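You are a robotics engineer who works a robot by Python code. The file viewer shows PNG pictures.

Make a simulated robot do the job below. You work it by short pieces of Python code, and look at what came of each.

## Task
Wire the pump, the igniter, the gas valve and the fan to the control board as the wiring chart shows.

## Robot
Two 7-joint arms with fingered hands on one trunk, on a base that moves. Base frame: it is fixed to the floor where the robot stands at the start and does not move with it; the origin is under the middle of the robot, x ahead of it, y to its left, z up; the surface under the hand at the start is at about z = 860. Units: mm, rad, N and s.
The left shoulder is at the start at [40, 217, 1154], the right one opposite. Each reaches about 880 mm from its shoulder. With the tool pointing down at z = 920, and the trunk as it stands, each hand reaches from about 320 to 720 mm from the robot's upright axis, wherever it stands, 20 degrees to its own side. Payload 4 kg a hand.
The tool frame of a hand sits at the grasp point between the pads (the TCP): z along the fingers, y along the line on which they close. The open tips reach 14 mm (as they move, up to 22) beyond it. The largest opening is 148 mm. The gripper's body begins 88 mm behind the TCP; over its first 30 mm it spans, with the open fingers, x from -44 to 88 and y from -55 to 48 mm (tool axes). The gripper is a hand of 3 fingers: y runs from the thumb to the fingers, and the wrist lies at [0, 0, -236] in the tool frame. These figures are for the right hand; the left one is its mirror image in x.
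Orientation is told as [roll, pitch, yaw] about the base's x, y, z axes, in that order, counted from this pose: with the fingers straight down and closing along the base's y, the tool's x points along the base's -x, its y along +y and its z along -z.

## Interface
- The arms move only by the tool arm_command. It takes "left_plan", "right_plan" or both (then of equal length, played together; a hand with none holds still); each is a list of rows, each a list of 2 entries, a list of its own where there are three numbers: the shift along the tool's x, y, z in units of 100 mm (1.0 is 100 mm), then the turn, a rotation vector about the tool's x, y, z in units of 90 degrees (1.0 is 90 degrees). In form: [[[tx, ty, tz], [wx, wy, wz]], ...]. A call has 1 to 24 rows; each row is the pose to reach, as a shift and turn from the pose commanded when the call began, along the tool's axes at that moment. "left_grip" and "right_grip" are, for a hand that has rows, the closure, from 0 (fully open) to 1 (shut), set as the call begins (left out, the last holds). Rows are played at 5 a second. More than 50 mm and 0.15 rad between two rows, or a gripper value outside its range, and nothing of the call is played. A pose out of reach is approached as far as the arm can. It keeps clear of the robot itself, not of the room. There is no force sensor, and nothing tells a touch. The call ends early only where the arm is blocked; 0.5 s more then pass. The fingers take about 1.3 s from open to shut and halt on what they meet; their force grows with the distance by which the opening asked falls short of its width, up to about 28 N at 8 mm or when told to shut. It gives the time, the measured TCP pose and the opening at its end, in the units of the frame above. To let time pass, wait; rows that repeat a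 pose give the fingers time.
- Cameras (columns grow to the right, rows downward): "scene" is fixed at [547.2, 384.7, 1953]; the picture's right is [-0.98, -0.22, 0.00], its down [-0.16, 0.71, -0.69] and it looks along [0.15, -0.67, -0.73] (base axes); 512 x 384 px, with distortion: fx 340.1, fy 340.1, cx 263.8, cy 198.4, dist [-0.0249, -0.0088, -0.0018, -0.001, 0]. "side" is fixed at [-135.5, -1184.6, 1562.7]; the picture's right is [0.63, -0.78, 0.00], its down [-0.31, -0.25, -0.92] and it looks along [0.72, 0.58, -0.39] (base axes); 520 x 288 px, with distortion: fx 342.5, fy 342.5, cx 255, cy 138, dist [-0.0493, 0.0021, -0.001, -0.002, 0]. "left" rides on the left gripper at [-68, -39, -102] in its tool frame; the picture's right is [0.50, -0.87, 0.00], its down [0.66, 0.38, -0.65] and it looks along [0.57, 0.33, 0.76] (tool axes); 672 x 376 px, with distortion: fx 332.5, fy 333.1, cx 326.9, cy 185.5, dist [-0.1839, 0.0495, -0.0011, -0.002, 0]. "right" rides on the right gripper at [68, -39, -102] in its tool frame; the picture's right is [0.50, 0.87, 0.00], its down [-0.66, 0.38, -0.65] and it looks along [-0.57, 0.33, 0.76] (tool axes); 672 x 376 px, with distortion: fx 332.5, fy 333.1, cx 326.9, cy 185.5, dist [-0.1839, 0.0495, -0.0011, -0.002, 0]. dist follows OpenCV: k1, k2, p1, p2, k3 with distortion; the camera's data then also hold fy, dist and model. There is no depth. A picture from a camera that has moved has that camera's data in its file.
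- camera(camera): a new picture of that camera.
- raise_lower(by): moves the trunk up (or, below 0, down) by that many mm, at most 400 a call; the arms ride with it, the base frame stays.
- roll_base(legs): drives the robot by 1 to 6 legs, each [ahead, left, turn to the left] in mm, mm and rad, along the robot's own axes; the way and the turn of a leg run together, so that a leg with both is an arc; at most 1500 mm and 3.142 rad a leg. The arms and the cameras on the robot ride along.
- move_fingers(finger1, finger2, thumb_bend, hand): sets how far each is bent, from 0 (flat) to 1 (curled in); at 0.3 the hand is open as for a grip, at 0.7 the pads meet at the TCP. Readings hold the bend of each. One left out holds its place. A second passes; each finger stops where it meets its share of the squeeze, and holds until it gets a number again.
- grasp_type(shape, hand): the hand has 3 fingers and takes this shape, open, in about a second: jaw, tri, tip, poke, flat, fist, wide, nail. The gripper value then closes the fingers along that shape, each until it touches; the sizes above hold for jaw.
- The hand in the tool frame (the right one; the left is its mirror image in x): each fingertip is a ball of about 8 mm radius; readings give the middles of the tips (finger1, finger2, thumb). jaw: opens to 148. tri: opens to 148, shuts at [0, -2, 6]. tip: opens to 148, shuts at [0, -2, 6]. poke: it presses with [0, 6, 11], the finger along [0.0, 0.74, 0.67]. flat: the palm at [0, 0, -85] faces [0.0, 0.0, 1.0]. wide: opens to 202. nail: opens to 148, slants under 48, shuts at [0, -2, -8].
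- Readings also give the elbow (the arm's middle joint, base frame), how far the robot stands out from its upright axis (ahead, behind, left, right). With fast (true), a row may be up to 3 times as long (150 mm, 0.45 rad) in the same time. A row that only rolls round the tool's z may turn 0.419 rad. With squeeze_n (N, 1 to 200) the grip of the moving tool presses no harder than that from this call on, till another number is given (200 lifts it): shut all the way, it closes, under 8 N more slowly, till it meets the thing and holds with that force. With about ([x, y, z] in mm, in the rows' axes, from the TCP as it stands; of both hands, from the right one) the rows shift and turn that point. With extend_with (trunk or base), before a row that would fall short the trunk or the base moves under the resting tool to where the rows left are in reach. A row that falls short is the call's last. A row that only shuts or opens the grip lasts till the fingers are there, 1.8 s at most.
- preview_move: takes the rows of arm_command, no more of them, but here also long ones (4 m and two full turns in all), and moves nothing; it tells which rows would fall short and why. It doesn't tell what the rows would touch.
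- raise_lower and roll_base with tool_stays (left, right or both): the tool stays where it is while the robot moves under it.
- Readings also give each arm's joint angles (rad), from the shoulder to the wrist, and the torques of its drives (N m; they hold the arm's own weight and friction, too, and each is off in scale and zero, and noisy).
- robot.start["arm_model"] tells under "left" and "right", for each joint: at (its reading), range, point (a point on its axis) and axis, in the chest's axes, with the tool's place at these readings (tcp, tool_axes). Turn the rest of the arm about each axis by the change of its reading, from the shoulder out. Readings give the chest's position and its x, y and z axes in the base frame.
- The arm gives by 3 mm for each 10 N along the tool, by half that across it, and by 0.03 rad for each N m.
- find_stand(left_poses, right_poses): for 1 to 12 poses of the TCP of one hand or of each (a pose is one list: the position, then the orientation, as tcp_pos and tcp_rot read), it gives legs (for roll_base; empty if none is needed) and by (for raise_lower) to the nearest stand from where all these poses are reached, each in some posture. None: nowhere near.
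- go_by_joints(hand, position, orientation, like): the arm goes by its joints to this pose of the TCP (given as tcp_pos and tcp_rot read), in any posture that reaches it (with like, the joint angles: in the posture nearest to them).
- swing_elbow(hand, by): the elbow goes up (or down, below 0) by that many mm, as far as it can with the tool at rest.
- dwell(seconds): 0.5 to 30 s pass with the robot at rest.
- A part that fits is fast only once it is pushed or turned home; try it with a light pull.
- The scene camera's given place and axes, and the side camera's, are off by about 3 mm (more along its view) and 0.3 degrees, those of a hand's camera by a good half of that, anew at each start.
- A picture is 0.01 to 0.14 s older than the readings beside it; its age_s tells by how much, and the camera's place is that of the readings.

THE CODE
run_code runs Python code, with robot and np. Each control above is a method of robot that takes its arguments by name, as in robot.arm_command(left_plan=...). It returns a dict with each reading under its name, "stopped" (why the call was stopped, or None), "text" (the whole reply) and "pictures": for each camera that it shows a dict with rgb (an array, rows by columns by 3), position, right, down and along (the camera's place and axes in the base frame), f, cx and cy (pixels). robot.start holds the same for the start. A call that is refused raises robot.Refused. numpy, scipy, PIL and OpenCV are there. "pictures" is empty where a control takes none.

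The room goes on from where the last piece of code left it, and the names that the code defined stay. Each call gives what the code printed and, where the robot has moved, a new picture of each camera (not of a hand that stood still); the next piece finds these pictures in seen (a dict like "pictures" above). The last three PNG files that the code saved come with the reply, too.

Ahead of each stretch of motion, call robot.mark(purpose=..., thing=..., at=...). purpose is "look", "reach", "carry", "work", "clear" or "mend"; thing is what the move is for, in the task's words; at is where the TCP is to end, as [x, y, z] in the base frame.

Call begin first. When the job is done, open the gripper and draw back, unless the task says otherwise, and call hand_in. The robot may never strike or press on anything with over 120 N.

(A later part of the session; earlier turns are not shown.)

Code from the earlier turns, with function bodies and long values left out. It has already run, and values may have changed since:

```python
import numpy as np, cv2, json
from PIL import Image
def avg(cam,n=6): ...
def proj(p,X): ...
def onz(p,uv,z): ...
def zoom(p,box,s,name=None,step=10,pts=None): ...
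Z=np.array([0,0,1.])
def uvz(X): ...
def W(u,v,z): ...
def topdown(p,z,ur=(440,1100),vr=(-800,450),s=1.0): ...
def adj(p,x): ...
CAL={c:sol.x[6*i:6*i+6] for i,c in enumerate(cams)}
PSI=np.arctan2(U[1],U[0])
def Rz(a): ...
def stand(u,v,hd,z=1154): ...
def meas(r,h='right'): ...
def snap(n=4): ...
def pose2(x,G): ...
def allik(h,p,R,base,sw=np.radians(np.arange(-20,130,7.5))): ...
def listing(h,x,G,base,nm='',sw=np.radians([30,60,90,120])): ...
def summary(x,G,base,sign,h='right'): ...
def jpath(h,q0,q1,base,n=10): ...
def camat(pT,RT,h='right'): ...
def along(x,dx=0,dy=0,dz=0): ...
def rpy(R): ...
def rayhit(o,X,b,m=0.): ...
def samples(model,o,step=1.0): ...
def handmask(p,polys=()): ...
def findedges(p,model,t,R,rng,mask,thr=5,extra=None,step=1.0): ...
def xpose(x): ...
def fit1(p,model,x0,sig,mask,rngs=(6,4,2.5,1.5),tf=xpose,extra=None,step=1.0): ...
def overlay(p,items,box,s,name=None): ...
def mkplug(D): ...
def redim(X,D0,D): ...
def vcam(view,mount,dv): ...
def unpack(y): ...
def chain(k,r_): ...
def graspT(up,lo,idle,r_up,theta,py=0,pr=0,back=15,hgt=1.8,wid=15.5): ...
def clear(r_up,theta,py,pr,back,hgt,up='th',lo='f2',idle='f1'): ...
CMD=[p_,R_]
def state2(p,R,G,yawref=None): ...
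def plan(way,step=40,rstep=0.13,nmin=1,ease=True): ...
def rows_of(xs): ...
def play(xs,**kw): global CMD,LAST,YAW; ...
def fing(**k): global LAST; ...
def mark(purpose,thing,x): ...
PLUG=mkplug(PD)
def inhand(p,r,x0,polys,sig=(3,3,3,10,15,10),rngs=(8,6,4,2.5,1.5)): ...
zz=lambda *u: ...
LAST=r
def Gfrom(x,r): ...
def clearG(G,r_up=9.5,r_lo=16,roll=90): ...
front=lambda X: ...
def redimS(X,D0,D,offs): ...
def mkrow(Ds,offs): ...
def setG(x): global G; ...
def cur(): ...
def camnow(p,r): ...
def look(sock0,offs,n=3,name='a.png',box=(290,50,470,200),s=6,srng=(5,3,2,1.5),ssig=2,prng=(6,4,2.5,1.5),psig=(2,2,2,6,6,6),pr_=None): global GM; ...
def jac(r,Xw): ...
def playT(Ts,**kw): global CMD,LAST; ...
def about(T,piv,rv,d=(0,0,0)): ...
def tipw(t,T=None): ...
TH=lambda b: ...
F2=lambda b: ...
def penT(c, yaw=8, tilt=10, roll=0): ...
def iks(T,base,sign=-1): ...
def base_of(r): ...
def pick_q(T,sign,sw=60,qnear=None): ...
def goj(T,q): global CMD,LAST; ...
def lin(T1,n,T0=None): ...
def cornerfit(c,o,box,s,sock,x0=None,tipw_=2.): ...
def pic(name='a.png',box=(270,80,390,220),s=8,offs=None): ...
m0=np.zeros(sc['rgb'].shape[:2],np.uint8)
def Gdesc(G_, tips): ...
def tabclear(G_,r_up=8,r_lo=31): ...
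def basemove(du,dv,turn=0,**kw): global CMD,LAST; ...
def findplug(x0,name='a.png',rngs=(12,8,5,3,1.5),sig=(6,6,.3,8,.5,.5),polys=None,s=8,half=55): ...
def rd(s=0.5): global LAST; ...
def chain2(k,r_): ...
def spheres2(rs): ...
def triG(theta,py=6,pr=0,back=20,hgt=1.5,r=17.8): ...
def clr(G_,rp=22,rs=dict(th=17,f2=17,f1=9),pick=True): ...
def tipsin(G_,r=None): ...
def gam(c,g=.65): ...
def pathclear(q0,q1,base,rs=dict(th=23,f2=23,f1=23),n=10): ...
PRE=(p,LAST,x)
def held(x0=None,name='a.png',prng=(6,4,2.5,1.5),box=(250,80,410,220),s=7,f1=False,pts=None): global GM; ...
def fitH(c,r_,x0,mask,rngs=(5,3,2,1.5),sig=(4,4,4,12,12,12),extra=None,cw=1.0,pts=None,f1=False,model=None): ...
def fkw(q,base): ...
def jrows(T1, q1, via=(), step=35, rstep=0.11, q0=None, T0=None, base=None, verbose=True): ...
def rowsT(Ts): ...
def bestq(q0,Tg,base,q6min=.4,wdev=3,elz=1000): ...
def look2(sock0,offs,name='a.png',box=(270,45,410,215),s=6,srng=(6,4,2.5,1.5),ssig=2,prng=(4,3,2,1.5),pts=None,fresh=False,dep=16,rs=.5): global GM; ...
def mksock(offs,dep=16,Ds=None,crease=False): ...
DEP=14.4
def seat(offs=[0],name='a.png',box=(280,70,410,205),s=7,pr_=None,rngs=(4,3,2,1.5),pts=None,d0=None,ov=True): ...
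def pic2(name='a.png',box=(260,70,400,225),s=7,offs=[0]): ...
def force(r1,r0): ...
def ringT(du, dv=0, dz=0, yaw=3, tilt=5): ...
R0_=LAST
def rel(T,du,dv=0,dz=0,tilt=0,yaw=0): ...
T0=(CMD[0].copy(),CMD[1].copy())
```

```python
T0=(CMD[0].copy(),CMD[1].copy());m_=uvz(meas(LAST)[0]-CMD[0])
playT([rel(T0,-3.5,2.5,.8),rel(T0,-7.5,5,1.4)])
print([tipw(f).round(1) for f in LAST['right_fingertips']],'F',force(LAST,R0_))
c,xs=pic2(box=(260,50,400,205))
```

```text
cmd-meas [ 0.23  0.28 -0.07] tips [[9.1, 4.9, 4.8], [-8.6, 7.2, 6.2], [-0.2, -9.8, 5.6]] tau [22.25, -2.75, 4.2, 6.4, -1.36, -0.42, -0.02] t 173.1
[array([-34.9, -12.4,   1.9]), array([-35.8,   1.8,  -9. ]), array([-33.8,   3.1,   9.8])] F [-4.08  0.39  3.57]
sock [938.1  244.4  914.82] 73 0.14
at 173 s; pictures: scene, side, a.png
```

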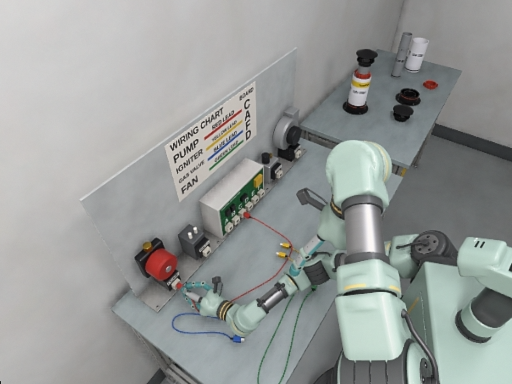

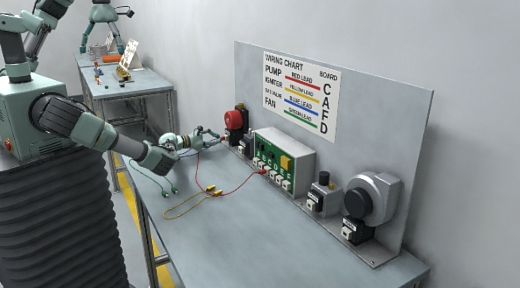

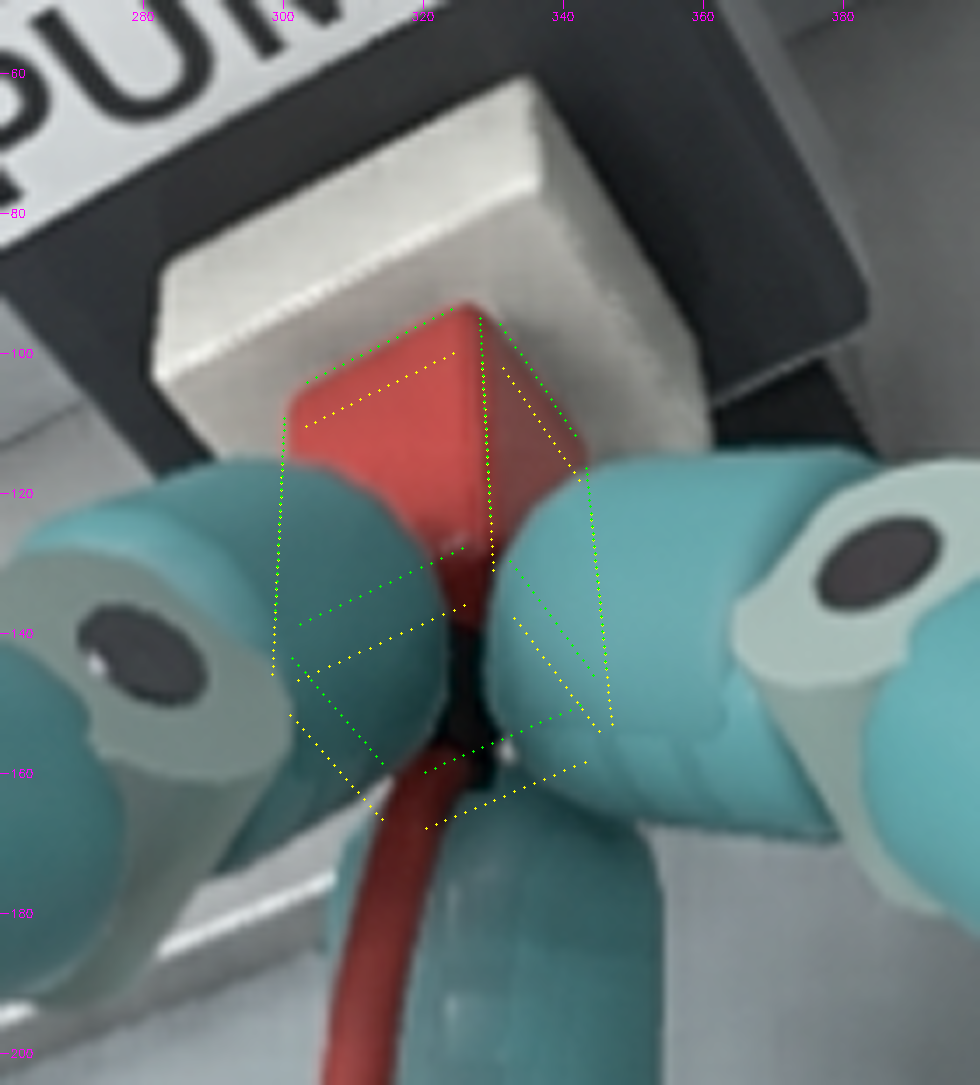

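```python
T0=(CMD[0].copy(),CMD[1].copy())
Ts=[rel(T0,-1,0,0),rel(T0,-5,-8,2),rel(T0,-12,-24,6,1),rel(T0,-22,-40,22,2),rel(T0,-34,-50,48,4),rel(T0,-42,-56,62,5)]
robot.mark(purpose='clear',thing='red lead, pump end',at=Ts[-1][0].round(1).tolist())
playT(Ts,right_grip=0.76);print(LAST['right_joint angles'])
sc=avg('scene',6);scA=adj(sc,CAL['scene']);sd=avg('side',6);sdA=adj(sd,CAL['side'])
Image.fromarray(topdown(scA,866,(460,1000),(-330,400),1.7)).save('a.png');zoom(sd,(140,120,290,240),8,'b.png');
```

```text
cmd-meas [ 0.91 -0.11 -0.15] tips [[22.4, 13.2, 6.6], [-21.9, 13.0, 6.0], [0.0, -26.5, 5.7]] tau [18.96, 0.96, 4.68, 5.27, -1.11, -0.35, 0.0] t 174.9
[0.855, 0.433, -1.162, 1.707, 2.217, 1.747, 0.358]
at 175 s; pictures: scene, right, side, a.png, b.png
```

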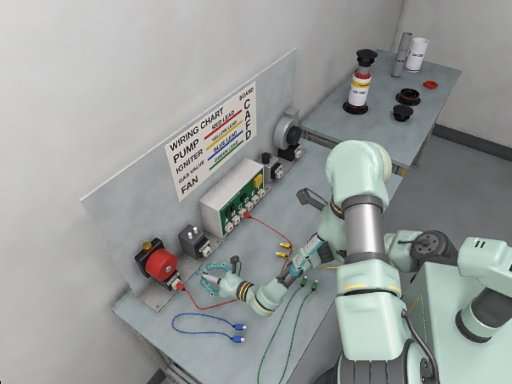

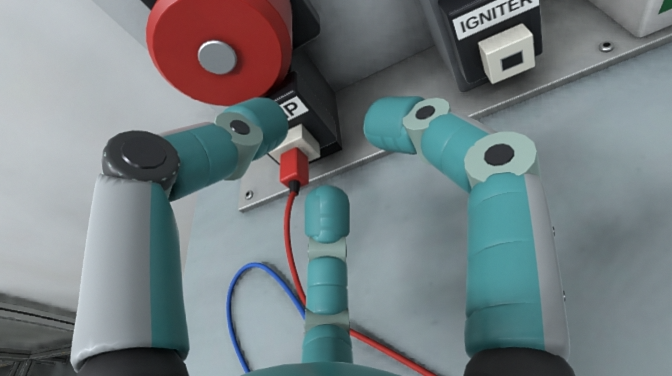

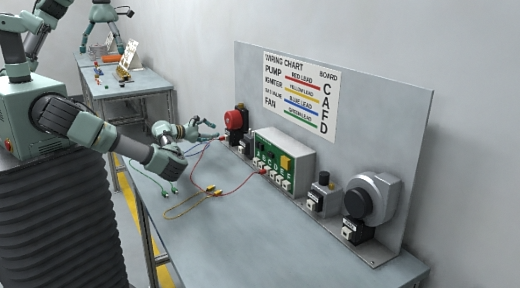

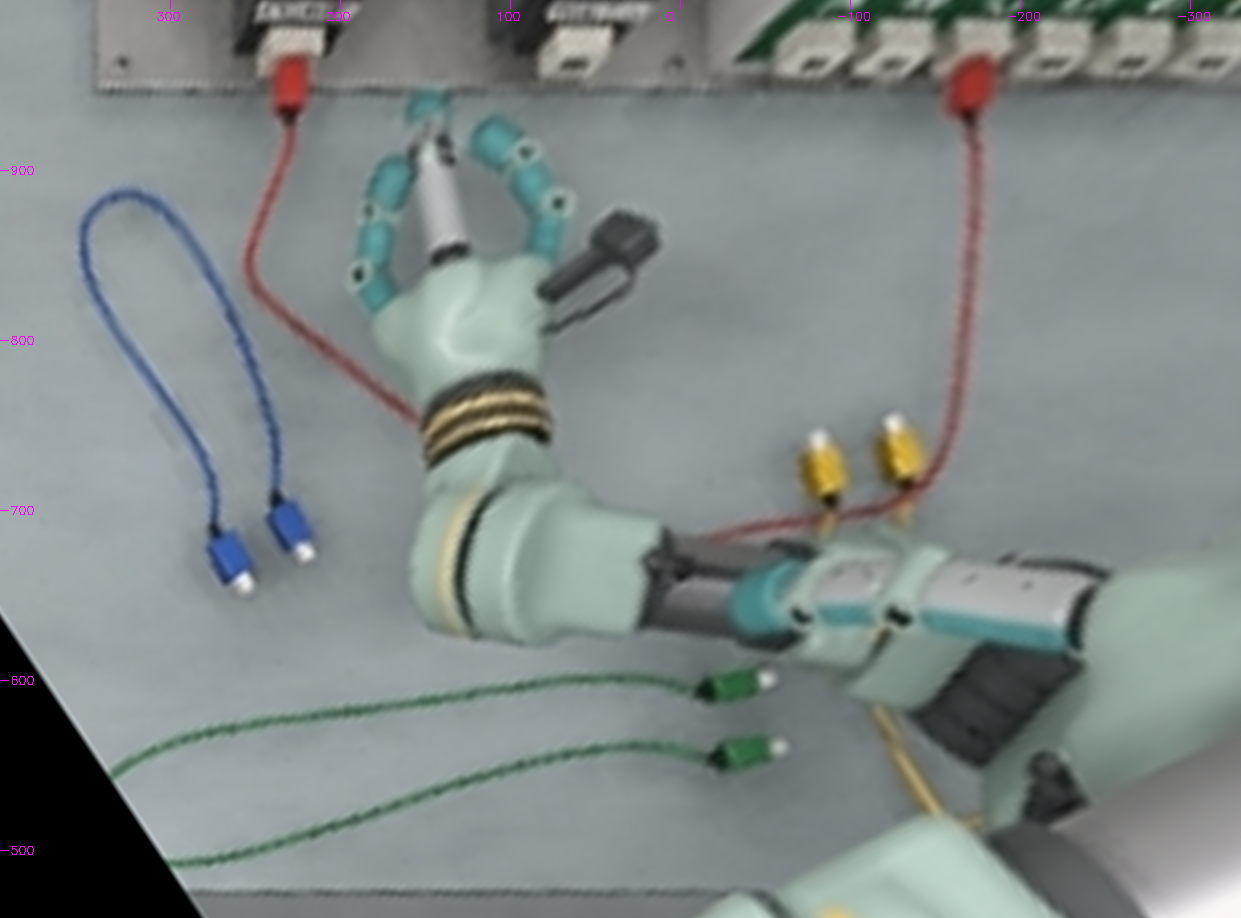

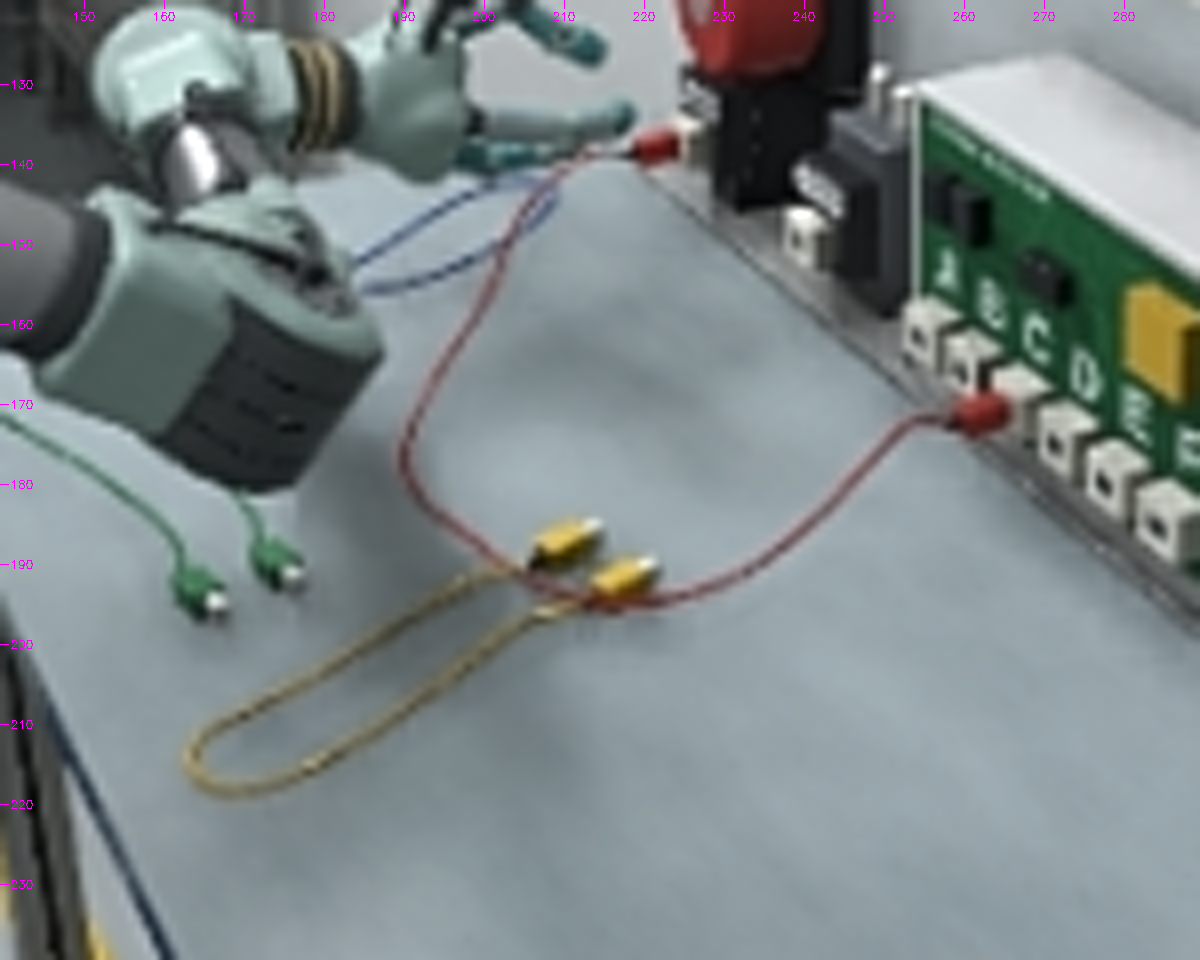

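```python
YP={}
for nm_,g0 in(('y2',[737,-83,867.9,10,0,0]),('y1',[747,-127,867.9,12,0,0])):
    x,i=fit1(scA,PLUG,g0,[4,4,.1,8,.1,.1],m0,(3,2,1.5,1),step=1.5);print(nm_,x,i['n'],i['rms']);YP[nm_]=x
u_=proj(scA,W(730,-105,868))[0].astype(int);overlay(scA,[(PLUG,xpose(x),(255,0,255)) for x in YP.values()],(u_[0]-25,u_[1]-25,u_[0]+25,u_[1]+25),18,'a.png')
p,_=snap(3);c=camnow(p,LAST);xs,j=fit1(c,mksock([0],DEP),[938.5,85,914.8,0,0,0],[1,3,.7,.2,.2,.2],handmask(p,[]),(8,5,3,1.5));print('ign',xs,j['n'],j['rms'])
for th in(42,55):
    g=triG(th,py=8,pr=2,back=19,hgt=1.2)
    for bv in(-60,-140):
        st_=stand(159,bv,21.65,1234);print('theta',th,'base',bv)
        print('  y2+',summary(YP['y2'],g,st_,1));print('  y2-',summary(YP['y2'],g,st_,-1))
        print('  mid',summary([820,0,925,5,45,0],g,st_,1))
        print('  ign',summary([938,85,915,0,90,0],g,st_,1));print('  A  ',summary([938,-50,915,0,90,0],g,st_,1))
```

```text
y2 [733.21 -79.21 867.9   13.2   -0.     0.  ] 66 0.25
y1 [ 743.06 -123.06  867.9    16.4    -0.     -0.  ] 67 0.25
ign [938.86  84.6  914.24   0.09   0.02   0.18] 162 0.2
theta 42 base -60
  y2+ 15:2.2,2.1,-2.3 z891 | 30:2.3,2.2,-2.1 z913 | 45:2.4,2.2,-1.8 z949 | 60:2.6,2.1,-1.6 z995 | 75:2.7,2.1,-1.3 z1049 q4=2.13
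  y2- 15:0.5,-2.1,2.3 z891 | 30:0.7,-2.2,2.6 z913 | 45:0.8,-2.2,2.8 z949 | 90:1.0,-1.9,-2.8 z1107 | 105:1.0,-1.8,-2.7 z1166 q4=2.13
  mid 
  ign 15:-1.9,0.5,-1.7 z955 | 30:-1.7,0.3,-1.7 z967 | 45:-1.3,0.2,-1.7 z985 | 60:0.2,0.1,-2.9 z1008 | 75:1.3,0.2,2.4 z1036 | 90:1.5,0.4,2.3 z1065 | 105:1.6,0.5,2.3 z1094 | 120:1.7,0.7,2.3 z1122 q4=1.04
  A   15:-1.9,0.8,-1.9 z940 | 30:-1.6,0.6,-1.8 z952 | 45:-1.3,0.4,-1.9 z973 | 60:-0.7,0.3,-2.2 z999 | 75:0.2,0.2,-2.9 z1030 | 90:0.9,0.4,2.8 z1063 | 105:1.2,0.5,2.6 z1097 | 120:1.4,0.7,2.5 z1128 q4=1.17
theta 42 base -140
  y2+ 15:2.1,2.1,-2.2 z903 | 30:2.2,2.2,-2.0 z925 | 45:2.4,2.3,-1.8 z960 | 60:2.5,2.2,-1.5 z1005 | 75:2.7,2.1,-1.2 z1058 q4=1.97
  y2- 15:0.5,-2.1,2.4 z903 | 30:0.7,-2.2,2.7 z925 | 45:0.8,-2.3,3.0 z960 | 75:1.0,-2.1,-2.9 z1058 | 90:1.1,-2.0,-2.7 z1114 | 105:1.1,-1.8,-2.6 z1171 q4=1.97
  mid 
  ign 15:-1.7,0.4,-1.9 z983 | 30:-1.4,0.2,-1.9 z991 | 45:-0.6,0.1,-2.3 z1005 | 60:0.9,0.1,2.6 z1023 | 75:1.4,0.3,2.3 z1044 | 90:1.6,0.4,2.3 z1067 | 105:1.7,0.5,2.3 z1089 | 120:1.8,0.7,2.4 z1110 q4=0.83
  A   15:-1.9,0.6,-1.8 z945 | 30:-1.7,0.5,-1.7 z958 | 45:-1.3,0.3,-1.7 z977 | 60:-0.5,0.1,-2.3 z1003 | 75:0.9,0.2,2.8 z1032 | 90:1.3,0.3,2.4 z1064 | 105:1.5,0.5,2.4 z1096 | 120:1.6,0.7,2.4 z1125 q4=1.12
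theta 55 base -60
  y2+ 15:2.2,1.7,-2.0 z879 | 30:2.2,1.8,-1.8 z899 | 45:2.2,1.9,-1.7 z932 | 60:2.3,2.0,-1.5 z975 | 75:2.4,2.1,-1.2 z1024 | 90:2.5,2.1,-1.0 z1078 | 105:2.6,2.1,-0.7 z1131 q4=2.16
  y2- 15:0.1,-1.7,2.2 z879 | 30:0.3,-1.8,2.5 z899 | 45:0.4,-1.9,2.7 z932 | 75:0.6,-2.1,-3.0 z1024 | 90:0.7,-2.1,-2.7 z1078 | 105:0.8,-2.1,-2.5 z1131 q4=2.16
  mid 15:2.8,1.4,-1.4 z904 | 30:2.8,1.4,-1.1 z925 | 45:2.8,1.4,-0.9 z960 | 60:2.8,1.4,-0.6 z1005 | 75:2.8,1.3,-0.3 z1057 | 90:2.8,1.3,-0.0 z1113 | 105:2.8,1.3,0.2 z1169 q4=1.95
  ign 15:-2.8,0.3,-0.8 z939 | 45:2.6,0.3,0.5 z973 | 60:2.4,0.4,1.0 z1000 | 75:2.3,0.5,1.3 z1032 | 90:2.2,0.7,1.5 z1065 | 105:2.2,0.8,1.6 z1099 | 120:2.2,0.9,1.8 z1131 q4=1.19
  A   15:-2.3,0.5,-1.4 z919 | 30:-2.3,0.4,-1.0 z934 | 45:-2.7,0.2,-0.4 z958 | 60:2.7,0.2,0.7 z989 | 75:2.2,0.3,1.4 z1024 | 90:2.0,0.5,1.6 z1063 | 105:2.0,0.7,1.8 z1101 | 120:2.0,0.9,1.9 z1137 q4=1.37
theta 55 base -140
  y2+ 15:2.1,1.8,-1.9 z887 | 30:2.1,2.0,-1.8 z908 | 45:2.2,2.1,-1.6 z941 | 60:2.2,2.2,-1.4 z983 | 75:2.4,2.2,-1.2 z1033 | 90:2.5,2.2,-0.9 z1087 | 105:2.7,2.1,-0.7 z1140 q4=2.00
  y2- 15:0.1,-1.8,2.3 z887 | 30:0.2,-2.0,2.6 z908 | 45:0.4,-2.1,2.9 z941 | 75:0.8,-2.2,-2.8 z1033 | 90:0.9,-2.2,-2.6 z1087 | 105:1.0,-2.1,-2.4 z1140 q4=2.00
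  mid 15:2.6,1.4,-1.2 z917 | 30:2.7,1.4,-1.0 z938 | 45:2.7,1.4,-0.8 z971 | 60:2.8,1.4,-0.5 z1014 | 75:2.8,1.4,-0.3 z1064 q4=1.80
  ign 30:2.6,0.2,0.5 z977 | 45:2.3,0.3,0.9 z994 | 60:2.2,0.5,1.1 z1016 | 75:2.2,0.6,1.3 z1041 | 90:2.3,0.7,1.5 z1068 | 105:2.3,0.8,1.7 z1095 | 120:2.4,0.9,1.8 z1120 q4=0.96
  A   15:-2.5,0.4,-1.0 z928 | 30:-2.8,0.3,-0.5 z942 | 60:2.5,0.3,0.9 z994 | 75:2.2,0.5,1.3 z1028 | 90:2.2,0.6,1.5 z1064 | 105:2.1,0.8,1.7 z1100 | 120:2.1,0.9,1.8 z1134 q4=1.29
at 175 s; pictures: a.png
```

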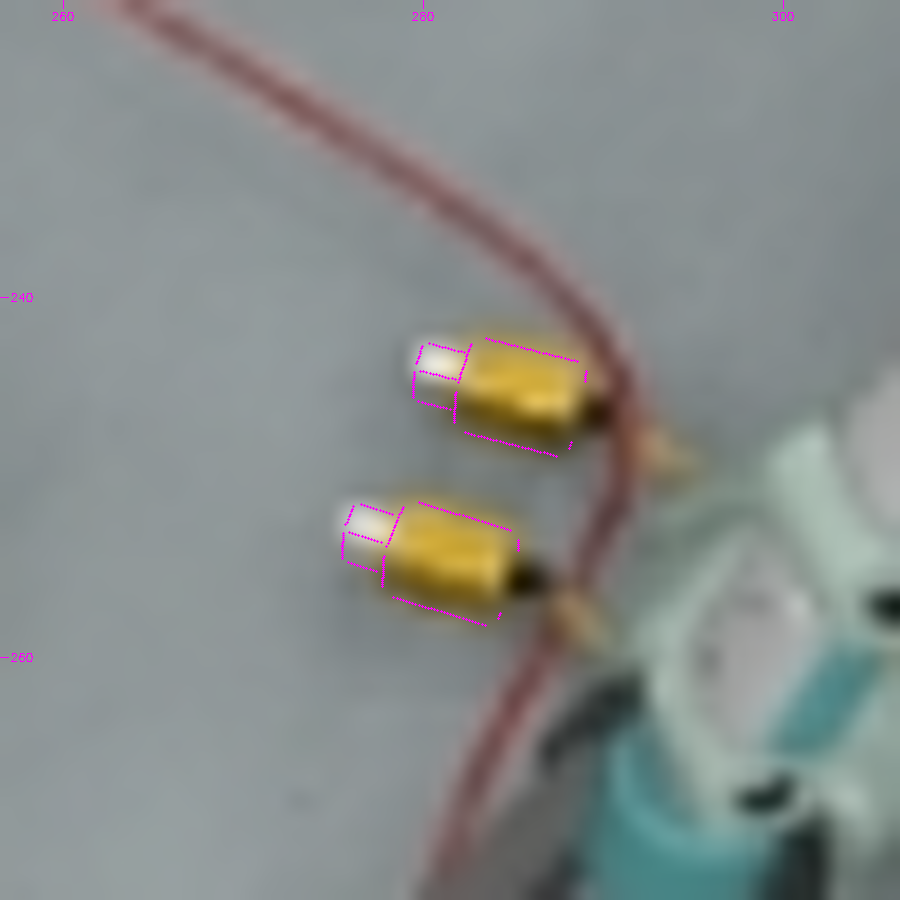

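```python
XP=YP['y2'].copy();G3=triG(46,py=7,pr=2,back=17,hgt=1.2);clr(G3,rs=dict(th=16,f2=16,f1=10))
G=G3;GM=None;YAW=XP[3];mark('reach','yellow lead, igniter end',XP)
def basemove(du,dv,turn=0,**kw):
    global CMD,LAST
    b=base_of(LAST);d=Rz(-b[2])@W(du,dv,0);x0,y0,h0=LAST['robot x, y, heading']
    r=robot.roll_base(legs=[[float(d[0]),float(d[1]),float(np.radians(turn))]],**kw);LAST=r;x1,y1,h1=r['robot x, y, heading']
    if 'tool_stays' not in kw:
        Rr=Rz(h1-h0);CMD=[np.array([x1,y1,0])+Rr@(CMD[0]-[x0,y0,0]),Rr@CMD[1]]
    print('base',r['stopped'],uvz(np.array([x1,y1,0])),np.degrees(h1-PSI),'cmd-meas',uvz(CMD[0]-meas(r)[0]),'t',r['time_s']);return r
basemove(0,-245)
Th=pose2(along(XP,-26,0,36),G);q1=pick_q(Th,1,65)[1]
Ts=jrows(Th,q1,via=[uvz(CMD[0]*.45+Th[0]*.55)+[0,0,12]]);print(robot.preview_move(right_plan=rowsT(Ts))['text'])
```

```text
{'tab': '-1.1 th2', 'twL': '-7.6 th1', 'twR': '-1.9 f21', 'own': '3.1 f22', 'TAB': '10.5 f20', 'WR': 23, 'OWNH': '-4.1 f12', 'HOUS': '-8.5 f11', 'BRD': '7.9 f11', 'P88': '-8.0 f10'}
base None [ 158.57 -142.56    0.  ] 21.34469028652223 cmd-meas [ 2.7   0.64 -0.35] t 177.7
  plug [875. -67. 977. -42.  82.  -3.] q [ 0.85  0.42 -1.16  1.67  2.21  1.75  0.36] elbow z 1019 low 79 f20 umax 873
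  plug [853. -69. 973. -39.  73.   2.] q [ 0.85  0.44 -1.17  1.77  2.23  1.83  0.12] elbow z 1019 low 75 f20 umax 851
  plug [831. -71. 967. -34.  63.   6.] q [ 0.84  0.46 -1.18  1.86  2.25  1.92 -0.13] elbow z 1019 low 71 f20 umax 829
  plug [810. -74. 960. -27.  52.   9.] q [ 0.84  0.48 -1.19  1.93  2.27  2.   -0.37] elbow z 1019 low 67 f20 umax 808
  plug [789. -76. 952. -20.  42.  11.] q [ 0.84  0.49 -1.2   1.99  2.29  2.09 -0.61] elbow z 1020 low 63 f21 umax 789
  plug [768. -78. 943. -12.  30.  11.] q [ 0.83  0.5  -1.21  2.05  2.31  2.17 -0.86] elbow z 1020 low 58 f21 umax 769
  plug [748. -80. 931.  -3.  20.   9.] q [ 0.83  0.5  -1.21  2.09  2.33  2.25 -1.1 ] elbow z 1020 low 53 f21 umax 753
  plug [728. -83. 918.   5.   9.   5.] q [ 0.83  0.49 -1.22  2.12  2.35  2.34 -1.34] elbow z 1019 low 47 f21 umax 736
  plug [708. -85. 904.  13.   0.   0.] q [ 0.83  0.48 -1.23  2.13  2.37  2.42 -1.58] elbow z 1018 low 37 th2 umax 719
18 rows
every row is in reach
right fingertips at the last pose, as now bent (base frame): [[632.0, -342.0, 930.0], [601.0, -358.0, 903.0], [612.0, -314.0, 901.0]]
at 178 s; pictures: scene, right, left, side
```

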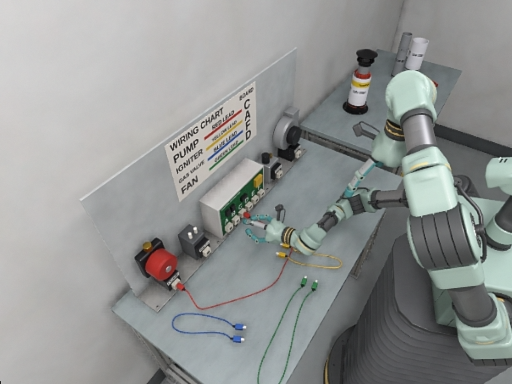

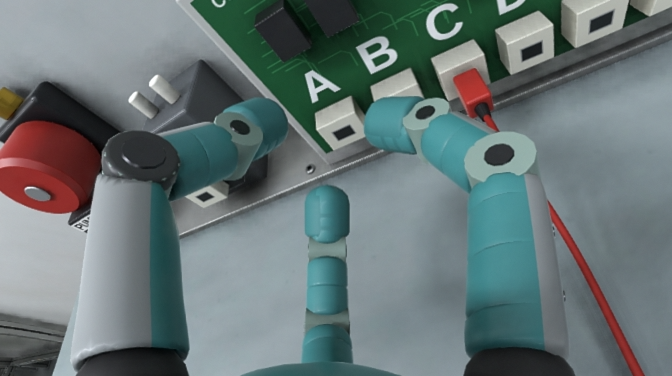

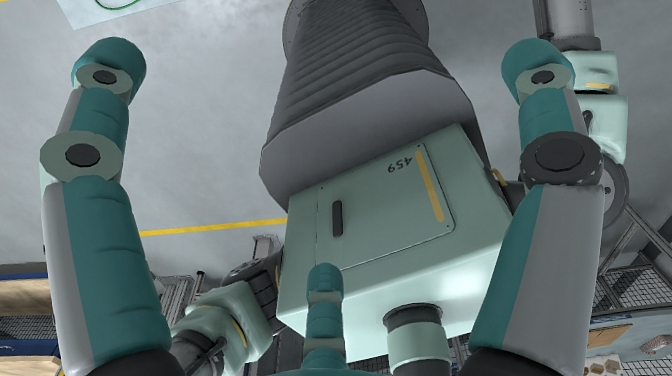

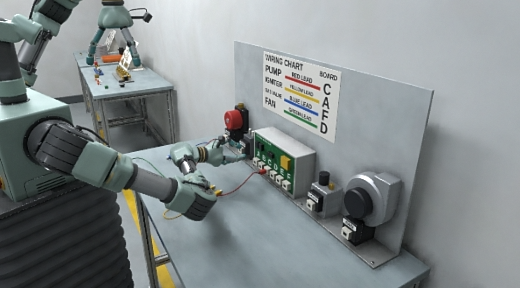

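```python
b0=base_of(LAST);q0=np.array(LAST['right_joint angles']);pathclear(q0,q1,b0,dict(th=26,f2=26,f1=26),6)
goj(Th,q1);rd()
x,c=findplug(XP,polys=[]);Image.fromarray(cv2.resize(c['rgb'],None,fx=2,fy=2,interpolation=cv2.INTER_CUBIC)).save('b.png')
print(state2(*meas(LAST),G,YAW),cur())
```

```text
tcp [853. -65. 987.] low 80 f20 umax 871 th2 elbow [ 571. -350. 1020.]
  tcp [832. -68. 976.] low 68 f20 umax 850 th2 elbow [ 570. -354. 1020.]
  tcp [808. -71. 964.] low 58 f20 umax 828 f12 elbow [ 570. -357. 1019.]
  tcp [783. -75. 951.] low 50 f21 umax 805 f12 elbow [ 569. -360. 1019.]
  tcp [755. -78. 939.] low 44 f21 umax 781 f12 elbow [ 569. -364. 1019.]
  tcp [725. -83. 927.] low 40 f21 umax 754 f12 elbow [ 568. -367. 1018.]
  tcp [693. -88. 916.] low 33 th2 umax 725 f11 elbow [ 567. -370. 1018.]
goj None cmd-meas [-0.35  1.49 -0.24] q [0.84, 0.476, -1.227, 2.14, 2.342, 2.45, -1.604] elbow [ 566. -369. 1016.] tips [[22.4, 13.2, 6.6], [-21.9, 13.0, 6.0], [0.0, -26.5, 5.7]] t 180.6
bend [0.61, 0.6, 0.6] tips [[22.4, 13.2, 6.6], [-21.9, 13.0, 6.0], [0.0, -26.5, 5.7]] gap 45.2 t 181.1
plug [735.58 -79.15 867.43  15.98  -0.86  -0.6 ] 158 0.23
[708.19 -86.78 904.03  12.94   0.24  -0.02] [707.89 -85.14 903.9   13.2   -0.     0.  ]
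at 181 s; pictures: scene, right, side, a.png, b.png
```

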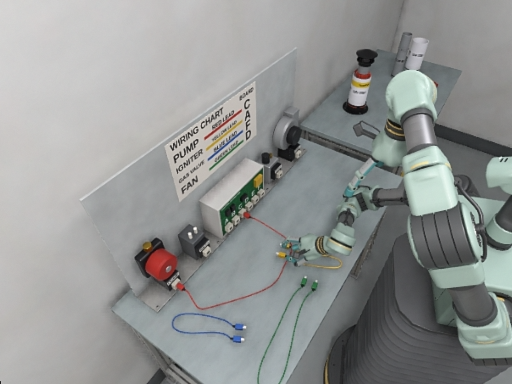

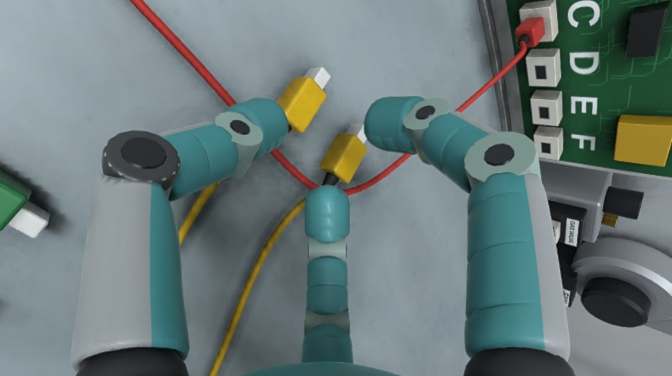

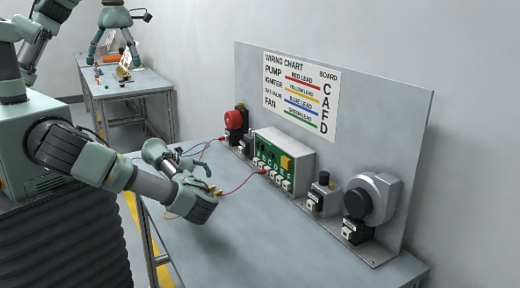

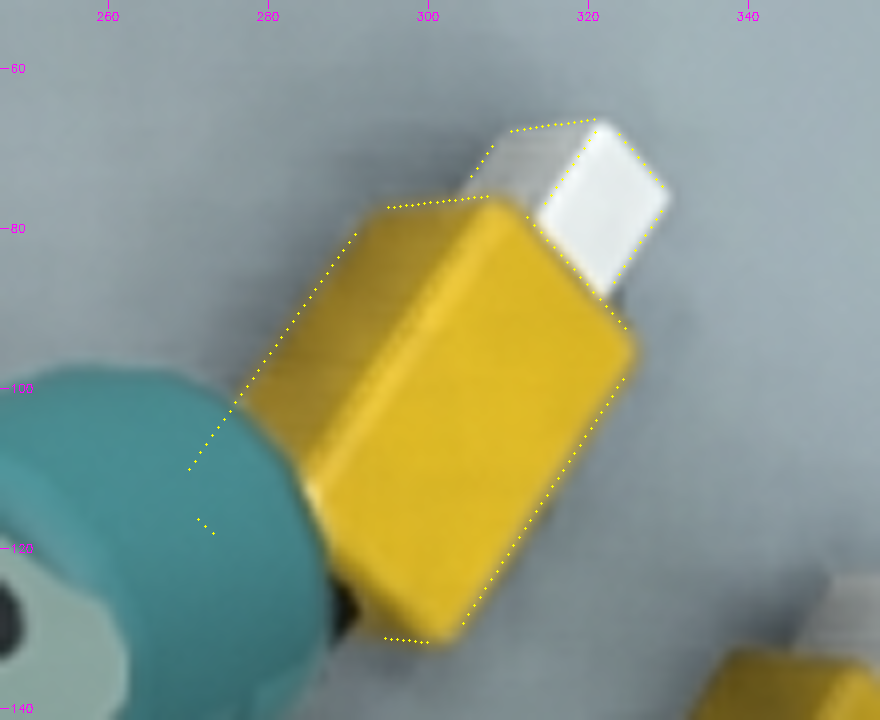

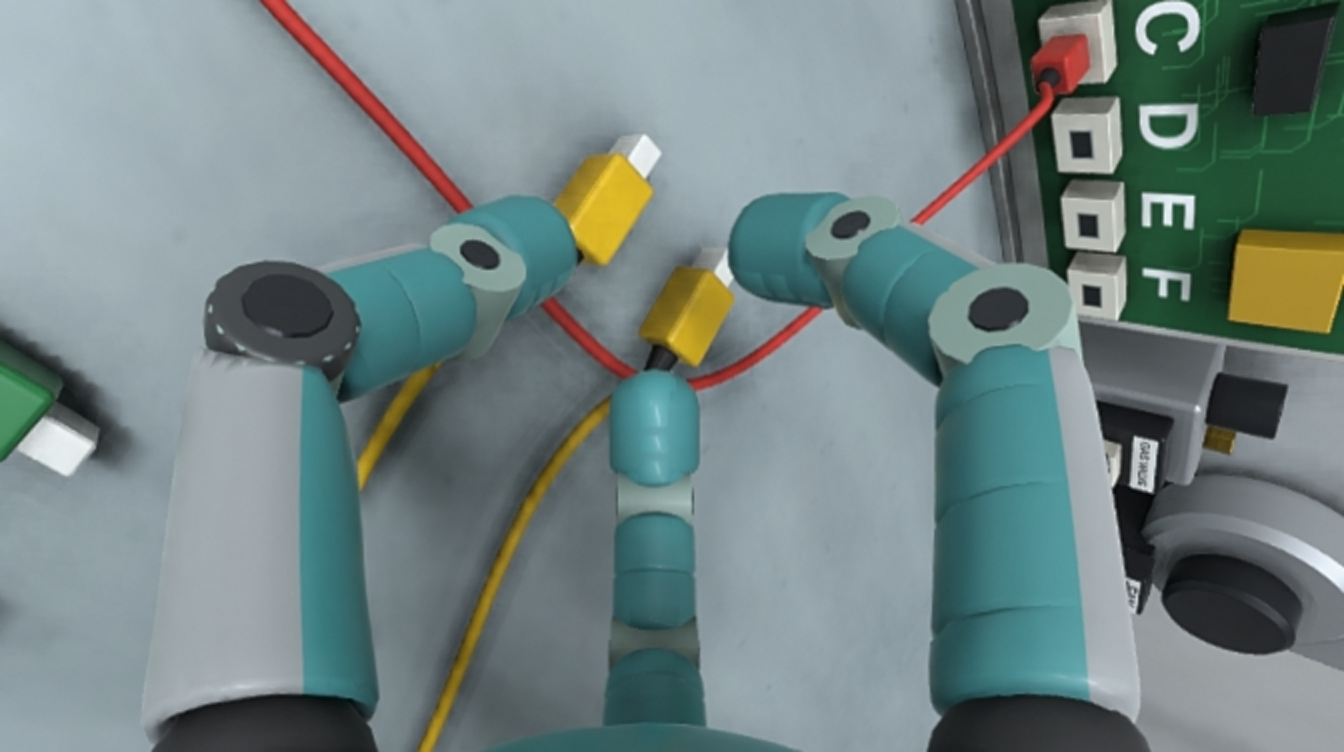

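```python
XP=np.array([735.6,-79.2,867.9,16,0,0]);t,R=xpose(XP)
for uv,z_ in(((150,18),863),((190,58),863),((228,99),863),((276,152),863),((295,172),865),((295,172),870),((313,186),872),((350,191),872),((380,177),870),((408,157),868)):
    print(uv,z_,(R.T@(onz(c,uv,z_)-t)).round(1))
x1,i=fit1(c,PLUG,YP['y1']+[2,0,0,3,0,0],(4,4,.3,8,.5,.5),handmask(c,[]),(8,5,3,1.5),step=.6);print('y1',x1,i['n'],i['rms'],R.T@(xpose(x1)[0]-t));YP['y1']=np.r_[x1[:2],867.9,x1[3],0,0]
for k in('th','f2'): print(k,(G[0]+chain2(k,21)@G[1].T).round(1)[1:])
```

```text
(150, 18) 863 [-30.7  77.3  -4.9]
(190, 58) 863 [-32.   54.7  -4.9]
(228, 99) 863 [-34.5  29.8  -4.9]
(276, 152) 863 [-38.8  -7.8  -4.9]
(295, 172) 865 [-40.9 -23.6  -2.9]
(295, 172) 870 [-42.1 -20.2   2.1]
(313, 186) 872 [-42.1 -34.    4.1]
(350, 191) 872 [-29.4 -60.7   4.1]
(380, 177) 870 [ -6.8 -80.5   2.1]
(408, 157) 868 [ 22.2 -98.8   0.1]
y1 [ 745.6  -123.33  867.44   17.48   -0.64   -0.29] 149 0.26 [ -2.55 -45.17  -0.46]
th [[-54.2  49.3  18.4]
 [-29.1  35.    1.5]
 [-15.9  18.1  -0.6]]
f2 [[-64.9 -37.5  21.5]
 [-37.2 -30.9   3.8]
 [-20.3 -17.9   0.7]]
at 181 s; pictures: none, as the robot has not moved
```

```python
G=triG(45,py=9,pr=-1.5,back=14.5,hgt=1.2);G3=G
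bias=np.r_[uvz(CMD[0]-meas(LAST)[0])*[.5,.5,0],0,0,0]
play(plan([along(XP,-3,0,14)+bias,along(XP,1.5,0,4)+bias,along(XP,0,0,-0.8)+bias],step=20),right_grip=0.82)
def pre(name='a.png'):
    global GM,PRE
    rd();p,_=snap(2);c=camnow(p,LAST);x,i=fit1(c,PLUG,XP,(3,3,.3,4,.5,.5),handmask(p,[]),(5,3,1.5),step=.6);print('plug',x,i['n'],i['rms'],'hand',state2(*meas(LAST),G,YAW))
    GM=Gfrom(x,LAST);print('tips',*tipsin(GM));PRE=(p,LAST,x)
    overlay(c,[(PLUG,xpose(x),(255,255,0) if c['rgb'][140,315,1]<120 else (255,0,255))],(200,70,440,270),4,name);return x
x=pre()
```

```text
cmd [735.45 -78.39 867.1   16.     0.     0.  ] meas [734.08 -78.17 876.63  16.06   0.4    0.73] 
  q [0.693, 0.463, -1.044, 2.014, 2.498, 2.098, -1.517] elbow [ 536. -382.  985.] tips [[17.9, 9.7, 6.0], [-17.7, 10.7, 6.1], [-0.2, -11.5, -0.4]] t 182.3
bend [0.63, 0.62, 0.63] tips [[18.9, 9.8, 6.2], [-19.2, 11.2, 5.7], [-0.1, -24.1, 7.9]] gap 40.2 t 182.8
plug [734.41 -80.94 868.71  17.52  -0.    -0.1 ] 157 0.34 hand [731.93 -78.31 875.77  16.08   0.58   0.43]
tips [ 4.9 -0.1 29.5] [-21.3 -15.    6.1] [-13.2  24.4   5.3]
at 183 s; pictures: scene, right, side, a.png
```

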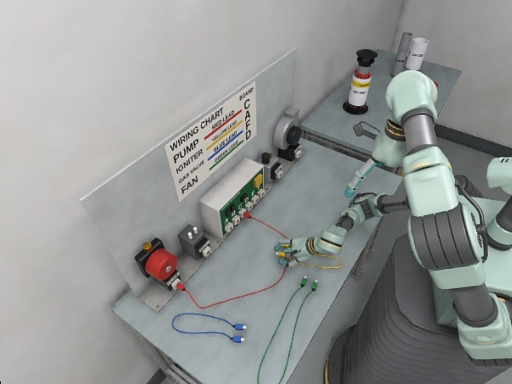

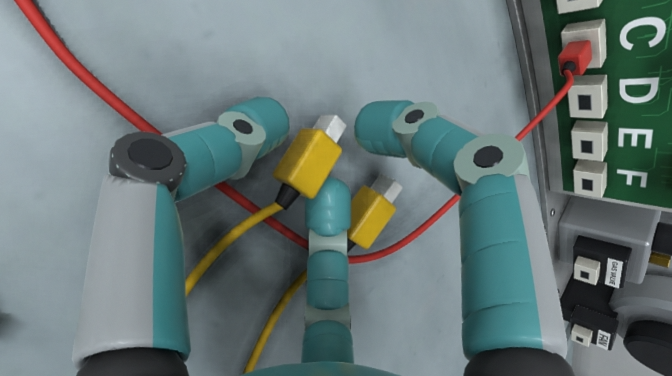

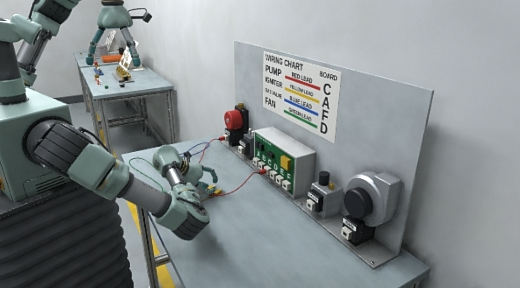

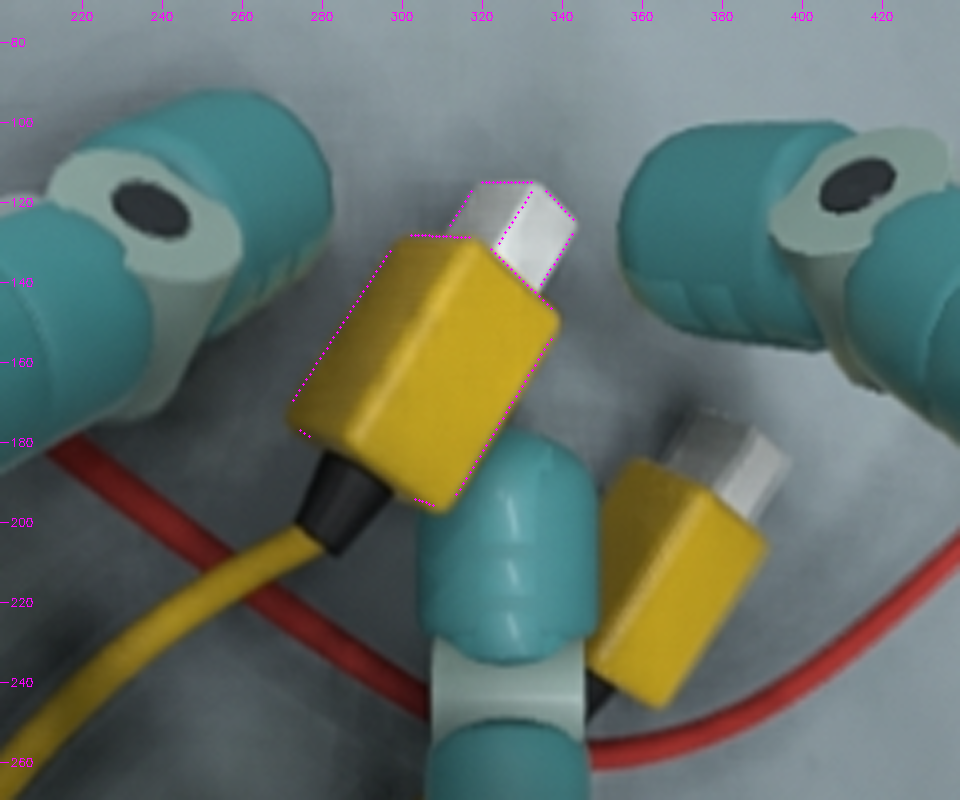

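```python
print(LAST['text']);print(uvz(CMD[0]),uvz(meas(LAST)[0]))
print(robot.preview_move(right_plan=[[[0,0,0],[0,0,0]]])['text'])
pm,Rm=meas(LAST);print([(pm+Rm@np.array(f)).round() for f in LAST['right_fingertips']],[(CMD[0]+CMD[1]@np.array(f)).round() for f in LAST['right_fingertips']])
sd=avg('side',4);zoom(sd,(130,130,240,250),9,'b.png');sc=avg('scene',4);zoom(sc,(265,170,410,290),8,'c.png');
```

```text
time_s: 182.8
left_tcp_pos: [400.7, -242.4, 1388.2]
left_tcp_rot: [0.001, 0.001, -0.001]
left_opening: 148.1
left_shape: jaw
left_bend: [0.3, 0.3, 0.3]
left_fingertips: [[-70.9, 41.0, 5.6], [70.7, 41.2, 5.5], [-0.2, -82.5, 5.8]]
left_joint angles: [2.531, 0.061, -1.557, 1.356, -1.45, 2.271, -0.97]
left_joint torques: [11.15, 4.49, 3.0, -3.85, -0.12, -0.06, 0.06]
left_elbow: [345.8, 19.4, 1539.1]
right_tcp_pos: [640.6, -338.9, 887.4]
right_tcp_rot: [0.431, 0.687, -2.726]
right_opening: 24.1
right_shape: jaw
right_bend: [0.63, 0.62, 0.63]
right_fingertips: [[18.9, 9.8, 6.2], [-19.2, 11.2, 5.7], [-0.1, -24.1, 7.9]]
right_joint angles: [0.693, 0.463, -1.044, 2.016, 2.505, 2.1, -1.518]
right_joint torques: [14.09, 2.15, 4.2, 5.01, -1.04, -0.62, 0.15]
right_elbow: [360.5, -551.1, 984.6]
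trunk travel left (down, up): [-405.0, 101.0]
robot x, y, heading: [95.7, -190.4, -0.0]
stands out: [579.0, 276.0, 280.0, 430.0]
chest position: [94.5, -192.4, 1235.5]
chest axes: [[1.0, -0.0004, -0.0004], [0.0004, 1.0, 0.0002], [0.0004, -0.0002, 1.0]]
[723.58 -82.41 878.83] [720.01 -82.49 887.4 ]
every row is in reach
right fingertips at the last pose, as now bent (base frame): [[663.0, -344.0, 890.0], [636.0, -356.0, 867.0], [645.0, -321.0, 868.0]]
[array([ 660., -343.,  898.]), array([ 632., -356.,  875.]), array([ 643., -318.,  874.])] [array([ 663., -344.,  890.]), array([ 636., -358.,  867.]), array([ 646., -319.,  865.])]
at 184 s; pictures: scene, side, b.png, c.png
```

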